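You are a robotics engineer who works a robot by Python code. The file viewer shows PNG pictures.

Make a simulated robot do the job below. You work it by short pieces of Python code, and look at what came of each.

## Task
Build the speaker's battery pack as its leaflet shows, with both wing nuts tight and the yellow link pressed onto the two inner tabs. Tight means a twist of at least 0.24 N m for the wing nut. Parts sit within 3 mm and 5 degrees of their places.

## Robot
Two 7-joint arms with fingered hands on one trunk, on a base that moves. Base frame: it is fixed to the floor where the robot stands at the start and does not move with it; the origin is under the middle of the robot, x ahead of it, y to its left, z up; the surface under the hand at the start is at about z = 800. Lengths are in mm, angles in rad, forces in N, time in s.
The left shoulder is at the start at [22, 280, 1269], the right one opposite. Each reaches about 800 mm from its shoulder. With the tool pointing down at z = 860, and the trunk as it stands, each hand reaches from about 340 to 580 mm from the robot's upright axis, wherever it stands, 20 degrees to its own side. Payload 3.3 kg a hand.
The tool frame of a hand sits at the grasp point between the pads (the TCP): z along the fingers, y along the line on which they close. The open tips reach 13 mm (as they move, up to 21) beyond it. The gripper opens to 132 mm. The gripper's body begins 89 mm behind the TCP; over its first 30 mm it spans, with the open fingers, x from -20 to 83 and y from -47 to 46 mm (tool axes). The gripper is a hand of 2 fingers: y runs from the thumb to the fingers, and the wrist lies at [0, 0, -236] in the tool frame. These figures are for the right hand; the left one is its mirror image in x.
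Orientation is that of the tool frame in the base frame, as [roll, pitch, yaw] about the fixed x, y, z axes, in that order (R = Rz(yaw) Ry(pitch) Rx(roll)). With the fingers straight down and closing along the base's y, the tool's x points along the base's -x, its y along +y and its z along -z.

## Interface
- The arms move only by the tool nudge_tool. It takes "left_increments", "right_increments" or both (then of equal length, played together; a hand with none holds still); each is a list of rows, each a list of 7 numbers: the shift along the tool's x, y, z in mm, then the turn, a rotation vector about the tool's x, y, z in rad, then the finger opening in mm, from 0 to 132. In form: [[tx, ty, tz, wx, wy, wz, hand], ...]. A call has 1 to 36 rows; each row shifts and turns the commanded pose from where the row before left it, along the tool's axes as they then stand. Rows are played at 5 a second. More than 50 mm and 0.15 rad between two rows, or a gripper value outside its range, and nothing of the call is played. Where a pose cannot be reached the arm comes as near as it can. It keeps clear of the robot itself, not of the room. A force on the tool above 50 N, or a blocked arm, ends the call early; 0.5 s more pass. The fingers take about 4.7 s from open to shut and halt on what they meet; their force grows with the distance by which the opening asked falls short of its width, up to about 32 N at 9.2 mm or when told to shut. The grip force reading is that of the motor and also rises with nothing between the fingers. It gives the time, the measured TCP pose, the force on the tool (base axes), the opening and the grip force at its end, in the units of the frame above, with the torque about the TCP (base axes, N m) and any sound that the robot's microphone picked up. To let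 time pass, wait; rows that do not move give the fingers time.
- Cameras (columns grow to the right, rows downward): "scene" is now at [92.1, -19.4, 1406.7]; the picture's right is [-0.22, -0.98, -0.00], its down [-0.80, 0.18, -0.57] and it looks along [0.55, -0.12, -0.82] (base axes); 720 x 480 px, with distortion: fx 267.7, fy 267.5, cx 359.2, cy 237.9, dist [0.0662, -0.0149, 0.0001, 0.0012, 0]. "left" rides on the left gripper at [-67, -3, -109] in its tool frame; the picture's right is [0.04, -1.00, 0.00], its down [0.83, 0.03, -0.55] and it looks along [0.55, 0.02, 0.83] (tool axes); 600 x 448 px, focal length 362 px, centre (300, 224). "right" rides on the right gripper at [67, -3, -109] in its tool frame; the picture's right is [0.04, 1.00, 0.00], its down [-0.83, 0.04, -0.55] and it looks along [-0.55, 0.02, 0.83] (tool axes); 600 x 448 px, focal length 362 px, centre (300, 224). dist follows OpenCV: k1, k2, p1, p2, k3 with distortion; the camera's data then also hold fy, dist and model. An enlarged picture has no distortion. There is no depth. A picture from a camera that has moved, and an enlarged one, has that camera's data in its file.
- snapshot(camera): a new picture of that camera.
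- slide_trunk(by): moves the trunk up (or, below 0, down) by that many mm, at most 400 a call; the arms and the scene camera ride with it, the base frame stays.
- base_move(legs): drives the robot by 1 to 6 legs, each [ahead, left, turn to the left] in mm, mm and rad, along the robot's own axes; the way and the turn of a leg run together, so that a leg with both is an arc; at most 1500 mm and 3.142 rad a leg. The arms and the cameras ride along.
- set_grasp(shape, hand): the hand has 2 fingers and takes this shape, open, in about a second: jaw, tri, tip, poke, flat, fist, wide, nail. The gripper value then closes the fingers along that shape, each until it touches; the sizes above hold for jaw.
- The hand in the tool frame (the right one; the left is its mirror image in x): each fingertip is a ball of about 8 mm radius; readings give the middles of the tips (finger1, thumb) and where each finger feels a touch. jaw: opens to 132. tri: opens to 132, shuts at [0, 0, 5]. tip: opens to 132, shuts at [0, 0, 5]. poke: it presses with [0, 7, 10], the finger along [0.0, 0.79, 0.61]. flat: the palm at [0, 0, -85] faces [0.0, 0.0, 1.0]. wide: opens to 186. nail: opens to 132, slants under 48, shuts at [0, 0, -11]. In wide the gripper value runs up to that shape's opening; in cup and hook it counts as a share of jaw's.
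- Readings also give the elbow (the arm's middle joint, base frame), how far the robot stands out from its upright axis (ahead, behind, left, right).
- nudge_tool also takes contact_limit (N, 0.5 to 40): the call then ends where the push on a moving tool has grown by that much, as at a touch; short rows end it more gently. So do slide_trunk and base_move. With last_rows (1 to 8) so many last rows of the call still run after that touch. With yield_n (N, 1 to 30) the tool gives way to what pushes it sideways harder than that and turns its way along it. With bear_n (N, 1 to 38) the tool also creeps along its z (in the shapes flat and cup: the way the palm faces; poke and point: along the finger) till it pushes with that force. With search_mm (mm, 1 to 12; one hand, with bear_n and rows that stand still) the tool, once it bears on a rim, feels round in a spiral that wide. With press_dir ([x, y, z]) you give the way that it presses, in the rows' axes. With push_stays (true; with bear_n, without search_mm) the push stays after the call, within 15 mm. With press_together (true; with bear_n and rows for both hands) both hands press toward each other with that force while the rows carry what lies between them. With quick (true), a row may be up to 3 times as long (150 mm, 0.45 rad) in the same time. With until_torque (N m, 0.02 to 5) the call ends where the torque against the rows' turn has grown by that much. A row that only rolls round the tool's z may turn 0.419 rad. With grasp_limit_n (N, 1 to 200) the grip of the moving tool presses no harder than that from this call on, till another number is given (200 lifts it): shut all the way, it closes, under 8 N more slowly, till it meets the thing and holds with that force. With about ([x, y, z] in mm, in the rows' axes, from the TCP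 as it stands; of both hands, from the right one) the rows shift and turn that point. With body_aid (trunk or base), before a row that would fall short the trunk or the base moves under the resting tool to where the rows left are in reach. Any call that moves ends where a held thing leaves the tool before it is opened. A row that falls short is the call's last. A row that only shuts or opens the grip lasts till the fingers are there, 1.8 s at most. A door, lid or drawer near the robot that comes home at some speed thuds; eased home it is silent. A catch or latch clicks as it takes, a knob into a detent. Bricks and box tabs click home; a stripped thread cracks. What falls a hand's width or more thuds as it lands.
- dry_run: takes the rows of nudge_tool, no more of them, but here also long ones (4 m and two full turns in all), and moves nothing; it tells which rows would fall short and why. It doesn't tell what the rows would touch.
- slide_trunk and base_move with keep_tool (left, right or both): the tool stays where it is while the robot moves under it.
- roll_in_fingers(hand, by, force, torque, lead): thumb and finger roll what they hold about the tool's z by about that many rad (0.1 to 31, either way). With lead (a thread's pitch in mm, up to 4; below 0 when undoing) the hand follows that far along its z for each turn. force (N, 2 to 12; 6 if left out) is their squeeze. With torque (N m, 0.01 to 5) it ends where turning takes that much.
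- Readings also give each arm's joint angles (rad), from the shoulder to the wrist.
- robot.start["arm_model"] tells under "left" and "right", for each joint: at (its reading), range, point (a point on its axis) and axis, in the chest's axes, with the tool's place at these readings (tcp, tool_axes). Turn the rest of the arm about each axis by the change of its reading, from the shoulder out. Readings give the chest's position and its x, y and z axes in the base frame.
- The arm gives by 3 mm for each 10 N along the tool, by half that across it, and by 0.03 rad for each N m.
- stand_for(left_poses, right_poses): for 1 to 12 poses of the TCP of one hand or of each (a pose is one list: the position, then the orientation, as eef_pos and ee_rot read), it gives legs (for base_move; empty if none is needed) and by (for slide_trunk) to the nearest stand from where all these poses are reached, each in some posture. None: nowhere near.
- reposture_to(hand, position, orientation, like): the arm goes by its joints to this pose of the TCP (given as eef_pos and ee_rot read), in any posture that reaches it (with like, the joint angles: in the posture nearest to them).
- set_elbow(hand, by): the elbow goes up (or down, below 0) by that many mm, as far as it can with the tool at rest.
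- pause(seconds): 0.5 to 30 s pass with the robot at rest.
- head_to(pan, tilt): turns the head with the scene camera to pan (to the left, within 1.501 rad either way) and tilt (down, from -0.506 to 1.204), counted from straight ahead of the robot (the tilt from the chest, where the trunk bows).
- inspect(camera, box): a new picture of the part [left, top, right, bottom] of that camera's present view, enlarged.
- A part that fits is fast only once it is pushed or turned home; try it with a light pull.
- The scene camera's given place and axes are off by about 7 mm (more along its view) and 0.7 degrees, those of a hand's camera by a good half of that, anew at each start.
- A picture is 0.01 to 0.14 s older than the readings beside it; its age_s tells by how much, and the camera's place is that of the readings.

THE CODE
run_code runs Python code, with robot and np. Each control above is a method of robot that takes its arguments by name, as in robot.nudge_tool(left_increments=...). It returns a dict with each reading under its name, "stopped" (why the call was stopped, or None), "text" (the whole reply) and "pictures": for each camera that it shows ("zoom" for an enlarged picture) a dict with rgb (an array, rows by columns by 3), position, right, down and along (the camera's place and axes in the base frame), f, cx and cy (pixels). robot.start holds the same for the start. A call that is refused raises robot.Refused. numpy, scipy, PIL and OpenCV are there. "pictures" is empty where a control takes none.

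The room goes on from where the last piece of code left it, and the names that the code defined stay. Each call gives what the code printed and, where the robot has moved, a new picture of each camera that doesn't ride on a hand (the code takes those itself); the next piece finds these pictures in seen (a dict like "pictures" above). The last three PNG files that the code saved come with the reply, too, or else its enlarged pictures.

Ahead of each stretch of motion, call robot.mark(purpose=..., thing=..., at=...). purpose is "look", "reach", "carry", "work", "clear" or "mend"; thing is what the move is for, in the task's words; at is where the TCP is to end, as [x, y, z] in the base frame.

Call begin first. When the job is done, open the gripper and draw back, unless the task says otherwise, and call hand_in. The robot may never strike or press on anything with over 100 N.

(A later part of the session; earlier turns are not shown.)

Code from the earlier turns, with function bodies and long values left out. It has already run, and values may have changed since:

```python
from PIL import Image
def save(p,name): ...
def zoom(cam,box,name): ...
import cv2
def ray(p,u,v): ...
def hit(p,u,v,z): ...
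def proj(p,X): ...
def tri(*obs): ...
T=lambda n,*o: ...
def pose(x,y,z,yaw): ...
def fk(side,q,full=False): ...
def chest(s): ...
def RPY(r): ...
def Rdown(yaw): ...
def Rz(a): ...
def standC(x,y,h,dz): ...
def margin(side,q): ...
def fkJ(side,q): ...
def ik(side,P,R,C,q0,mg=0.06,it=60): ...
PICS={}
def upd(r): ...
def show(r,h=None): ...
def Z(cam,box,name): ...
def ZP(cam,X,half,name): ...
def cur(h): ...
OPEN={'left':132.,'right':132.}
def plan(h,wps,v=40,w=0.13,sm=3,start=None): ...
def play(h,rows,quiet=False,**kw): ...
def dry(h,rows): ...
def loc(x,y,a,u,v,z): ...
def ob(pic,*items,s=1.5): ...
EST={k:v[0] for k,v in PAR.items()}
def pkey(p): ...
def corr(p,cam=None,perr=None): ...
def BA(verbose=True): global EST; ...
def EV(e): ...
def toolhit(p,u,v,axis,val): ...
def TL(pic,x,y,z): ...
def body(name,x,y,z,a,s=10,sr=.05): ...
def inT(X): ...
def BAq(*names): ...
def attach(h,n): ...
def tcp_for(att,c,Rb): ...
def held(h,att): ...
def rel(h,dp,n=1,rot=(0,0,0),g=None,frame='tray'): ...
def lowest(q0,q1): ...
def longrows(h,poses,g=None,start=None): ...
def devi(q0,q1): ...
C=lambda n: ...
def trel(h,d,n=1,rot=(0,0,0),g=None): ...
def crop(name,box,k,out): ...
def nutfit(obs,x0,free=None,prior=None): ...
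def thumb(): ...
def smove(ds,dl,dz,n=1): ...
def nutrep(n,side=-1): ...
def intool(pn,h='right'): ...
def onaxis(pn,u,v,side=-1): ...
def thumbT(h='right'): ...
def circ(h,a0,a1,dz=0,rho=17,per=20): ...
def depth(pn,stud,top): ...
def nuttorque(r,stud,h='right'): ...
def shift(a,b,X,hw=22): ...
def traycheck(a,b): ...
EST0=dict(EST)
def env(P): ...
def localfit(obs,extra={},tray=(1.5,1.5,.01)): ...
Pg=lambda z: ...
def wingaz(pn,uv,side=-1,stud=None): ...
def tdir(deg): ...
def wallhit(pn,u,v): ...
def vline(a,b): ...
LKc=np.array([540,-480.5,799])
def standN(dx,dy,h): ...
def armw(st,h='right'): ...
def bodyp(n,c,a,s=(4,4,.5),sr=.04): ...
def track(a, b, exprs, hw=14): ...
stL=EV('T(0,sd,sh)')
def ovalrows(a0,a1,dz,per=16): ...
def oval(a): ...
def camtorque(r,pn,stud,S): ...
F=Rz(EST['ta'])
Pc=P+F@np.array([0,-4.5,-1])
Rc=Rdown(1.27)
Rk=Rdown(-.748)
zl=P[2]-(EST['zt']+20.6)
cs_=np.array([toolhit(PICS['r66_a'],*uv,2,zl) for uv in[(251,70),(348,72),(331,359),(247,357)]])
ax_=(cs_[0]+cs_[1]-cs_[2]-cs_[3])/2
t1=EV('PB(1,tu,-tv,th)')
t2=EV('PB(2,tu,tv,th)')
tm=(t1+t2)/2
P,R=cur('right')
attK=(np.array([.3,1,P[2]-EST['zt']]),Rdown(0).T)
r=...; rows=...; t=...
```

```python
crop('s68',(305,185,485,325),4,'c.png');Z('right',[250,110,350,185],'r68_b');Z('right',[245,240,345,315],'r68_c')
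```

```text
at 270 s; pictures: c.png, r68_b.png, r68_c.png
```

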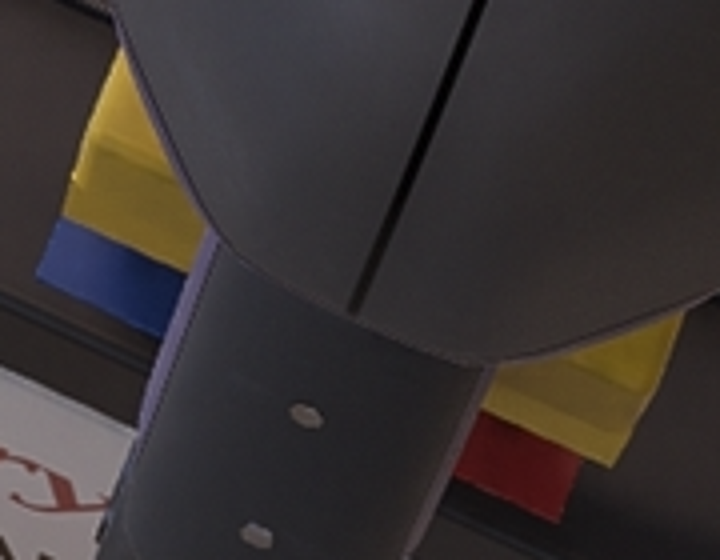

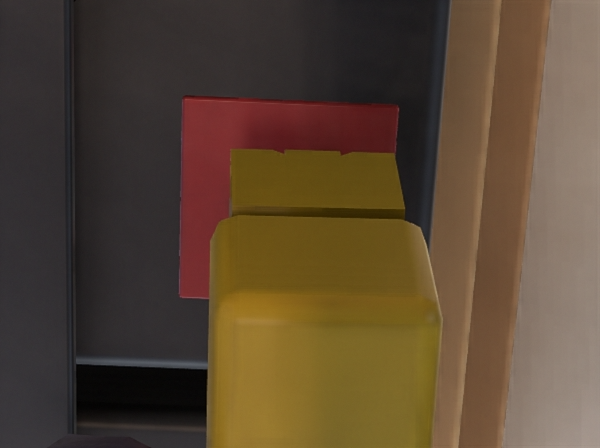

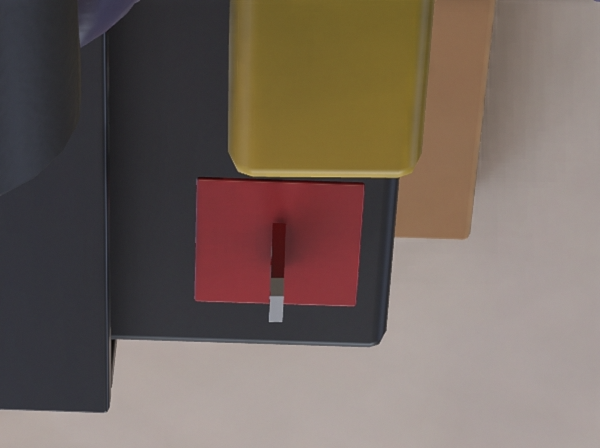

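```python
P,R=cur('right');c0=P+R@attK[0]
ex=bodyp('h8',c0,EST['ta']-np.pi/2,s=(3,3,.8),sr=.04);ex.update(KL=(22,.7),KW=(4.85,.3),qs=(8,.5),qz=(101.2,.3),KU=(6,.3))
q4=lambda x,y:(305+x/4,185+y/4)
localfit([('r68_b',"H('h8',KL,KW,0)",231,149,2),('r68_b',"H('h8',KL,-KW,0)",395,154,2),('r68_b','PB(2,tu+qs,tv-qs,qz)',183,98,2),('r68_b','PB(2,tu-qs,tv-qs,qz)',399,106,2),('r68_b','PB(2,tu+qs,tv+qs,qz)',178,297,2),
('r68_c','PB(1,tu+qs,tv+qs,qz)',194,301,2),('r68_c','PB(1,tu-qs,tv+qs,qz)',356,306,2),('r68_c','PB(1,tu+qs,tv-qs,qz)',198,179,2),('r68_c','PB(1,tu,tv,th)',276,309,2),
('r68_b',"H('h8',21.4,KU,20.6)",209,312,6),('r68_b',"H('h8',21.4,-KU,20.6)",442,318,6),('r68_c',"H('h8',-21.4,KU,20.6)",228,168,5),('r68_c',"H('h8',-21.4,-KU,20.6)",422,171,5),
('R68','PB(2,tu,-tv,th)',303,22,1),('R68','PB(2,tu+qs,-tv+qs,qz)',282,40.5,.8),('R68','PB(2,tu-qs,-tv+qs,qz)',323,42,.8),
('s68',"H('h8',-KL,-KW,0)",*q4(61,215),1),('s68',"H('h8',KL,-KW,0)",*q4(612,467),1),('s68','PB(1,tu-qs,-tv+qs,qz)',*q4(35,275),1),('s68','PB(2,tu-qs,tv-qs,qz)',*q4(560,521),1),('s68','PB(1,tu,tv,th)',214,177,1.2),('s68','PB(2,tu,-tv,th)',573.5,341,1.5)],extra=ex,tray=(.7,.7,.003))
t1=EV('PB(1,tu,-tv,th)');t2=EV('PB(2,tu,tv,th)');tm=(t1+t2)/2
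print('offset',inT(EV("H('h8',0,0,0)"))-inT(tm),'dyaw',EST['h8_a']-np.arctan2(*(t2-t1)[[1,0]]));attK=attach('right','h8');print(attK[0])
```

```text
{'tx': 389.58, 'ty': -112.831, 'ta': -0.296, 'h8_x': 353.542, 'h8_y': -103.469, 'h8_z': 925.094, 'h8_rx': 0.027, 'h8_ry': -0.009, 'h8_a': -1.855, 'KL': 22.334, 'KW': 4.885, 'qs': 7.061, 'qz': 100.417, 'KU': 6.052} res [[0.1, 0.9], [0.5, 0.5], [-0.9, -0.4], [-1.0, 1.5], [0.6, 1.9], [1.5, 0.8], [0.5, 0.7], [-1.0, -0.1], [0.9, -3.5], [-0.3, -2.3], [0.4, -2.6], [0.2, -4.0], [-1.3, -4.9], [0.5, -2.5], [-0.3, -0.4], [-0.3, 0.2], [-0.9, -0.1], [1.0, -0.5], [-0.4, 0.4], [-0.7, 0.1], [0.4, -0.8], [1.4, 0.5]]
offset [-1.587 -1.167  6.708] dyaw 0.0135512298848246
[-0.465  0.4   18.808]
at 270 s; pictures: none, as the robot has not moved
```

```python
r=play('right',rel('right',[1.6,.9,-4.8],n=2,rot=[0,.018,-.012])+trel('right',[0,0,0]),quiet=True)
Z('right',None,'R69');Z('right',[250,110,350,185],'r69_b');Z('right',[245,240,345,315],'r69_c');ZP('scene',tm,60,'s69');crop('s69',(305,185,485,325),4,'c.png')
print(held('right',attK)[0]-inT(tm))
e=track('R68','R69',['PB(2,tu,-tv+qs,qz)','PB(1,tu,tv+qs,qz)','PB(1,BL,-BW,BH)'])
save(PICS['r69_b'],'a.png');save(PICS['r69_c'],'b.png')
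```

```text
[2.    0.256 2.618]
[(array([2.2 , 0.37]), 0.88), (array([0.06, 1.57]), 0.99), (array([0.58, 0.38]), 1.0)]
at 271 s; pictures: scene, c.png, a.png, b.png
```

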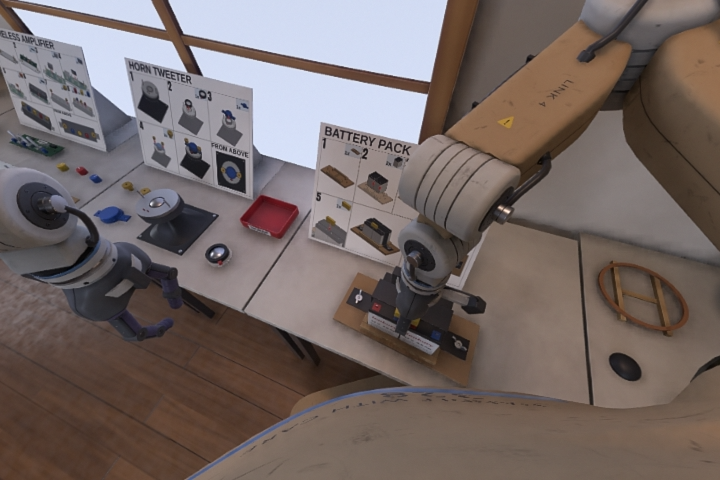

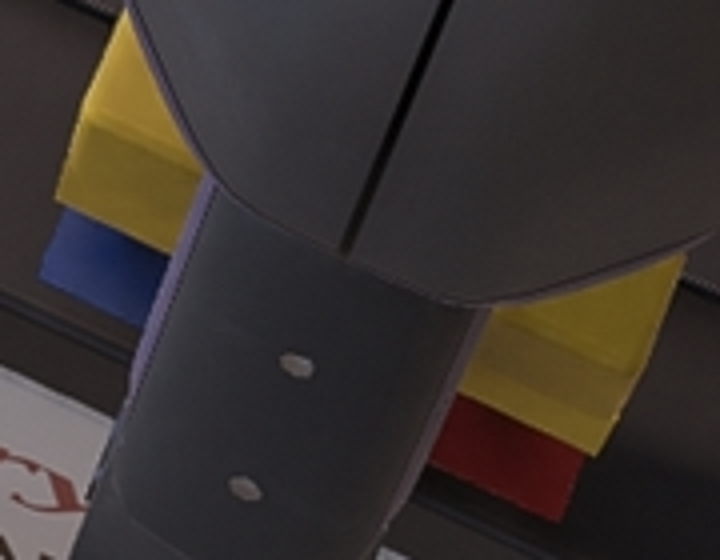

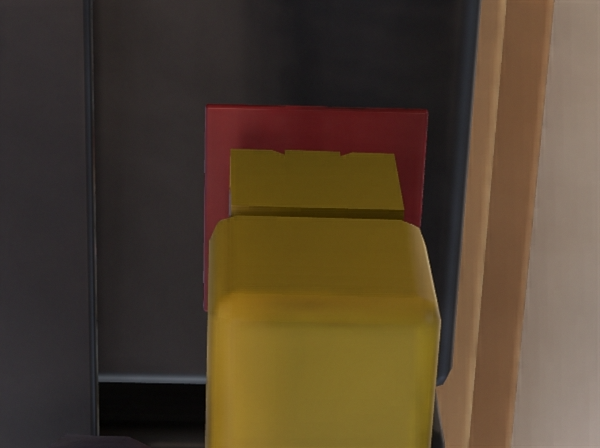

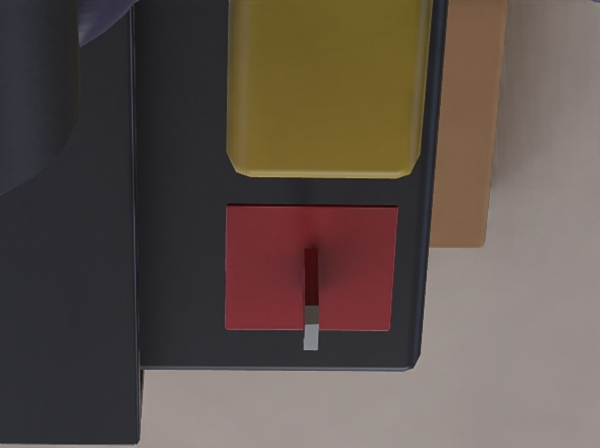

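```python
robot.mark(purpose='work',thing='yellow link',at=list(tm+[0,0,11.5]))
r=play('right',rel('right',[0,-.2,-14],n=10)+trel('right',[0,0,0],n=2),contact_limit=22,grasp_limit_n=26);print(held('right',attK)[0]-inT(tm))
Z('right',[250,110,350,185],'r70_b');Z('right',[245,240,345,315],'r70_c');ZP('scene',tm,60,'s70');crop('s70',(305,185,485,325),4,'c.png');save(PICS['r70_b'],'a.png');save(PICS['r70_c'],'b.png')
```

```text
t 273.6 stopped: None
right eef_pos=[357.6, -102.3, 928.7] ee_rot=[3.127, 0.005, -1.877] contact_force=[-0.4, -3.4, 10.4] ft_torque=[-0.01, -0.01, 0.03] gripper_width=8.3 finger_force=25.7 fingertips=[[-0.2, 10.8, 4.4], [-0.5, -10.1, 3.9]] joint angles=[1.744, 0.164, -1.927, 2.292, -1.203, -0.093, 1.203]
  + left_mean force [0.14, -0.18, 0.01]
  + right_mean force [0.18, -2.81, 9.79]
  + right_touch [[0.2, 6.9, 3.9], [-0.3, -5.2, 3.5]]
  + right joints allow a turn about the tool's z of [1.745, -4.189]
  + heard snap
[ 1.286  1.7   -8.483]
at 274 s; pictures: scene, c.png, a.png, b.png
```

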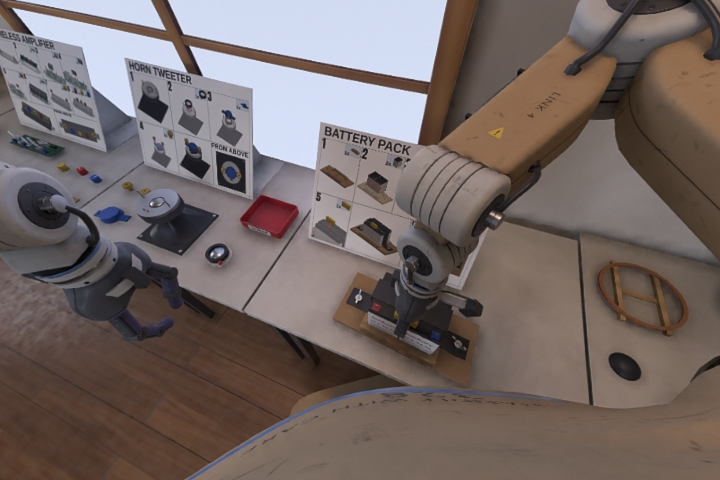

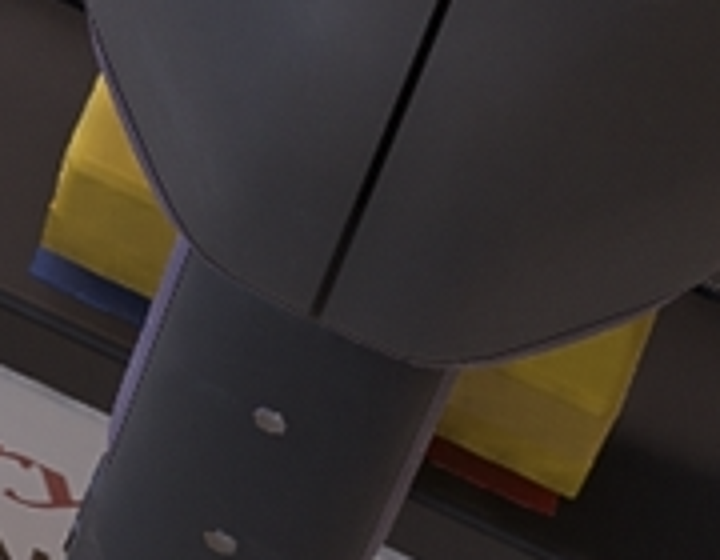

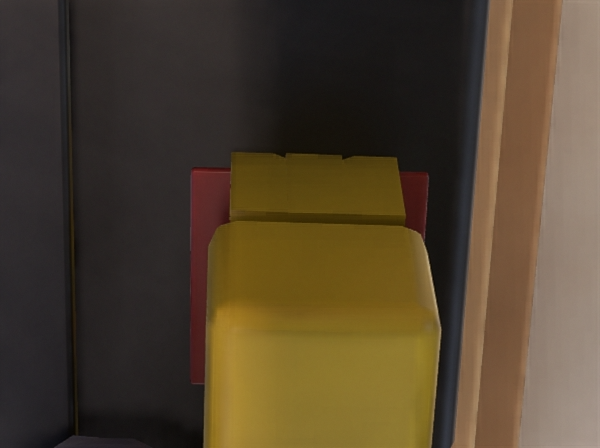

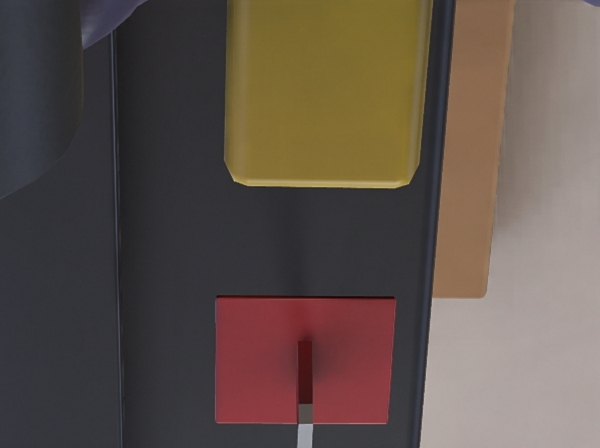

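```python
r=play('right',rel('right',[0,-.3,4.8],n=4)+trel('right',[0,0,0],n=3));print(held('right',attK)[0]-inT(tm))
Z('right',[250,110,350,185],'r71_b')
```

```text
t 275.1 stopped: None
right eef_pos=[357.5, -103.9, 930.5] ee_rot=[3.127, 0.005, -1.877] contact_force=[0.0, 0.3, -2.5] ft_torque=[-0.01, 0.02, 0.01] gripper_width=8.2 finger_force=26.2 fingertips=[[-0.2, 10.8, 4.4], [-0.5, -10.9, 4.2]] joint angles=[1.745, 0.166, -1.923, 2.299, -1.203, -0.091, 1.208]
  + left_mean force [-0.15, 0.14, -0.04]
  + right_mean force [-0.16, 0.37, -2.09]
  + right_touch [[0.9, 7.3, 4.3], [0.2, -4.9, 4.1]]
  + right joints allow a turn about the tool's z of [1.745, -4.189]
[ 1.657  0.141 -6.683]
at 275 s; pictures: scene, r71_b.png
```

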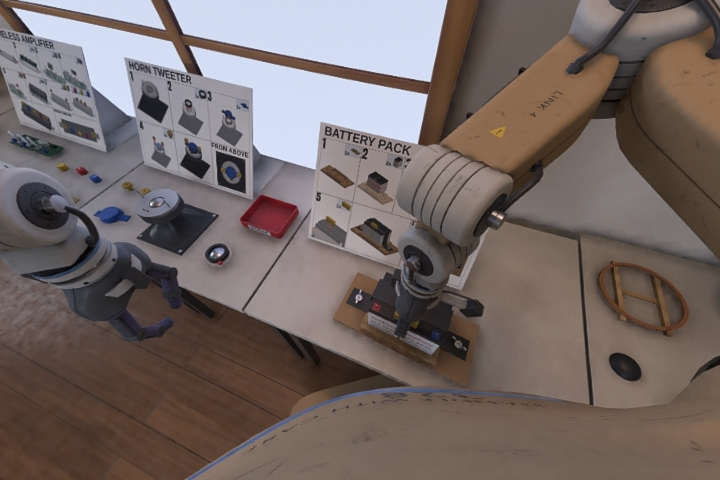

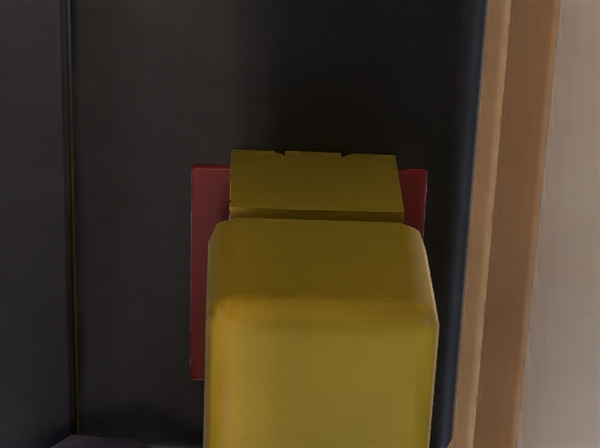

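```python
P,R=cur('right')
robot.mark(purpose='clear',thing='yellow link',at=[500,-370,1010])
rows=[[0,0,0,0,0,0,30.]];OPEN['right']=30.
rr,_=plan('right',[dict(p=P+[3,0,45],v=20,g=50),dict(p=[470,-235,1005],g=90),dict(p=[500,-370,1010],g=120)],sm=3,v=30)
rows+=rr
t=robot.dry_run(right_increments=rows);print(t['text'])
if t['text'].startswith('every'):
    r=upd(robot.nudge_tool(right_increments=rows,left_increments=[[0,0,0,0,0,0,float(min(100,20+8*i))] for i in range(len(rows))]));show(r)
ZP('scene',EV('T(-10,0,70)'),66,'s72');Z('right',None,'R72');ZP('right',tm,50,'r72_a')
```

```text
every row is in reach
right fingertips at the last pose, as now bent (base frame): [[490.0, -365.0, 1006.0], [511.0, -372.0, 1006.0]]
t 280.3 stopped: None
left eef_pos=[281.0, 266.6, 1003.0] ee_rot=[3.141, -0.004, -1.443] contact_force=[-0.2, -0.1, 0.0] ft_torque=[0.0, -0.03, -0.02] gripper_width=98.7 finger_force=0.0 fingertips=[[-0.5, 57.3, 4.6], [0.0, -57.3, 4.9]] joint angles=[2.032, 0.642, -1.984, 2.265, -1.237, 0.19, -0.253]
right eef_pos=[500.1, -370.7, 1009.2] ee_rot=[3.122, 0.006, -1.874] contact_force=[0.3, 1.3, 0.2] ft_torque=[0.01, 0.02, 0.05] gripper_width=119.5 finger_force=0.1 fingertips=[[0.3, 67.6, 5.3], [0.1, -67.7, 5.1]] joint angles=[2.426, 1.29, -2.353, 2.243, -1.464, 0.204, 0.0]
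  + left joints allow a turn about the tool's z of [2.618, -3.142]
  + right joints allow a turn about the tool's z of [2.967, -2.967]
at 280 s; pictures: scene, s72.png, R72.png, r72_a.png
```

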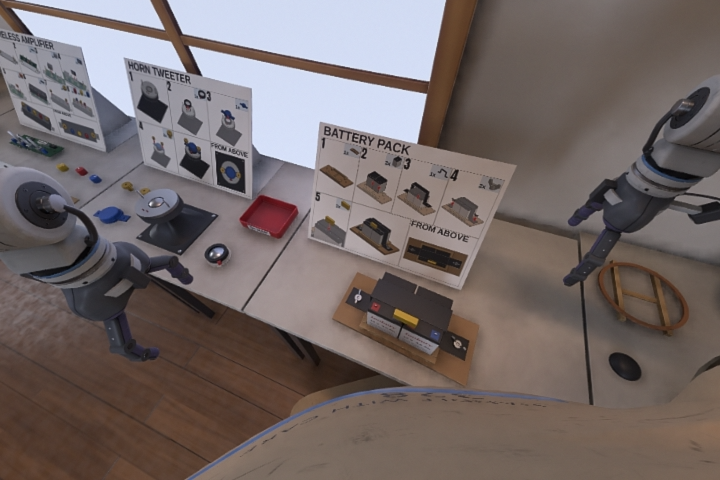

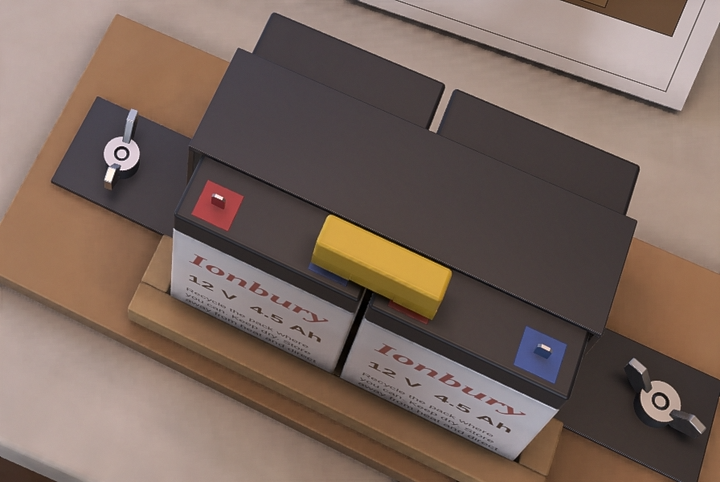

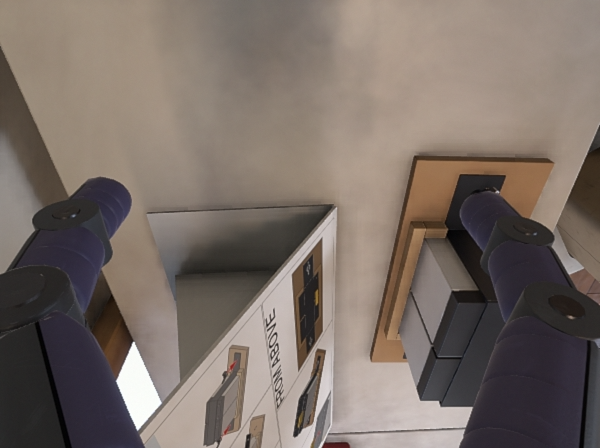

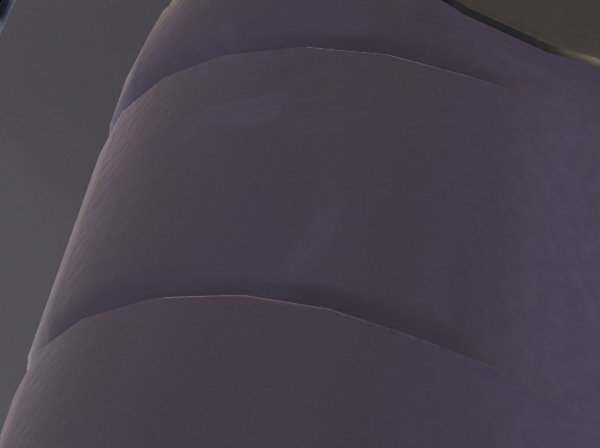

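```python
def az(a,b):
    d_=inT(hit(C('s72'),*a,EST['zt']+33))-inT(hit(C('s72'),*b,EST['zt']+33));return np.degrees(np.arctan2(d_[1],d_[0])).round(1)
print('left wing',az((134,114),(109,177)),'right wing',az((697,425),(635,367)))
zb_=EST['zt']+EST['bh']+100.6
o1=inT(hit(C('s72'),217.5,199,tm[2]));o2=inT(hit(C('s72'),544,347,tm[2]))
k1=inT(hit(C('s72'),310,261,zb_));k2=inT(hit(C('s72'),433,320,zb_));print(o1,o2,k1,k2)
print('tray moved',np.hypot(EST['tx']-EST0['tx'],EST['ty']-EST0['ty']),np.degrees(EST['ta']-EST0['ta']))
```

```text
left wing 5.9 right wing -111.9
[-37.783  57.4   119.337] [-36.839 -59.459 119.337] [-41.375  20.548 112.084] [-41.896 -24.193 112.084]
tray moved 11.712401239540103 -4.086774640279097
at 280 s; pictures: none, as the robot has not moved
```

```python
def topdown(pn,v0,z=33,half=25,k=8):
    g=np.linspace(half,-half,2*half*k);U,V=np.meshgrid(g,g,indexing='ij')
    X=np.stack([U.ravel(),V.ravel()+v0,np.full(U.size,z)],1)@Rz(EST['ta']).T+EV('T(0,0,0)');uv=proj(C(pn),X).astype(np.float32)
    return cv2.remap(PICS[pn]['rgb'],uv[:,0].reshape(U.shape),uv[:,1].reshape(U.shape),cv2.INTER_CUBIC)
ZP('scene',EV('T(0,-80,20)'),60,'s73')
Image.fromarray(np.hstack([topdown('s43',-115.2),topdown('s73',-115.2)])).save('c.png')
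```

```text
at 280 s; pictures: s73.png, c.png
```

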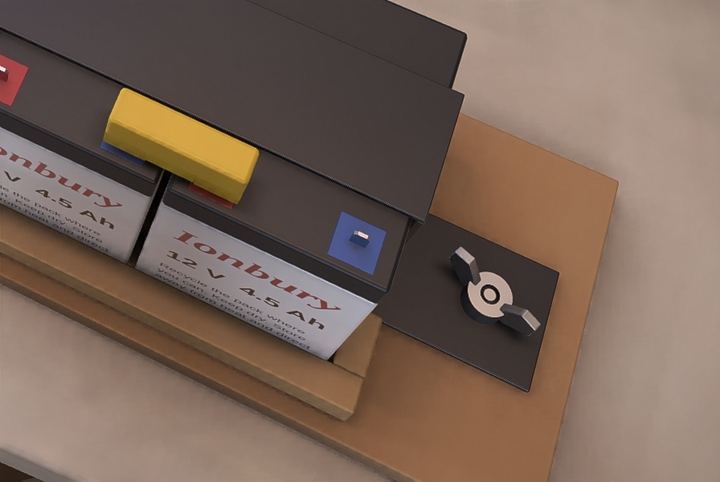

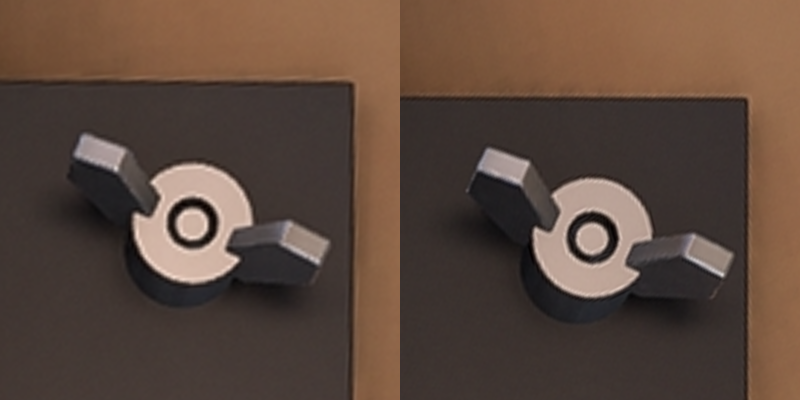

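Request:
hand_in()

```text
Handed in.
```

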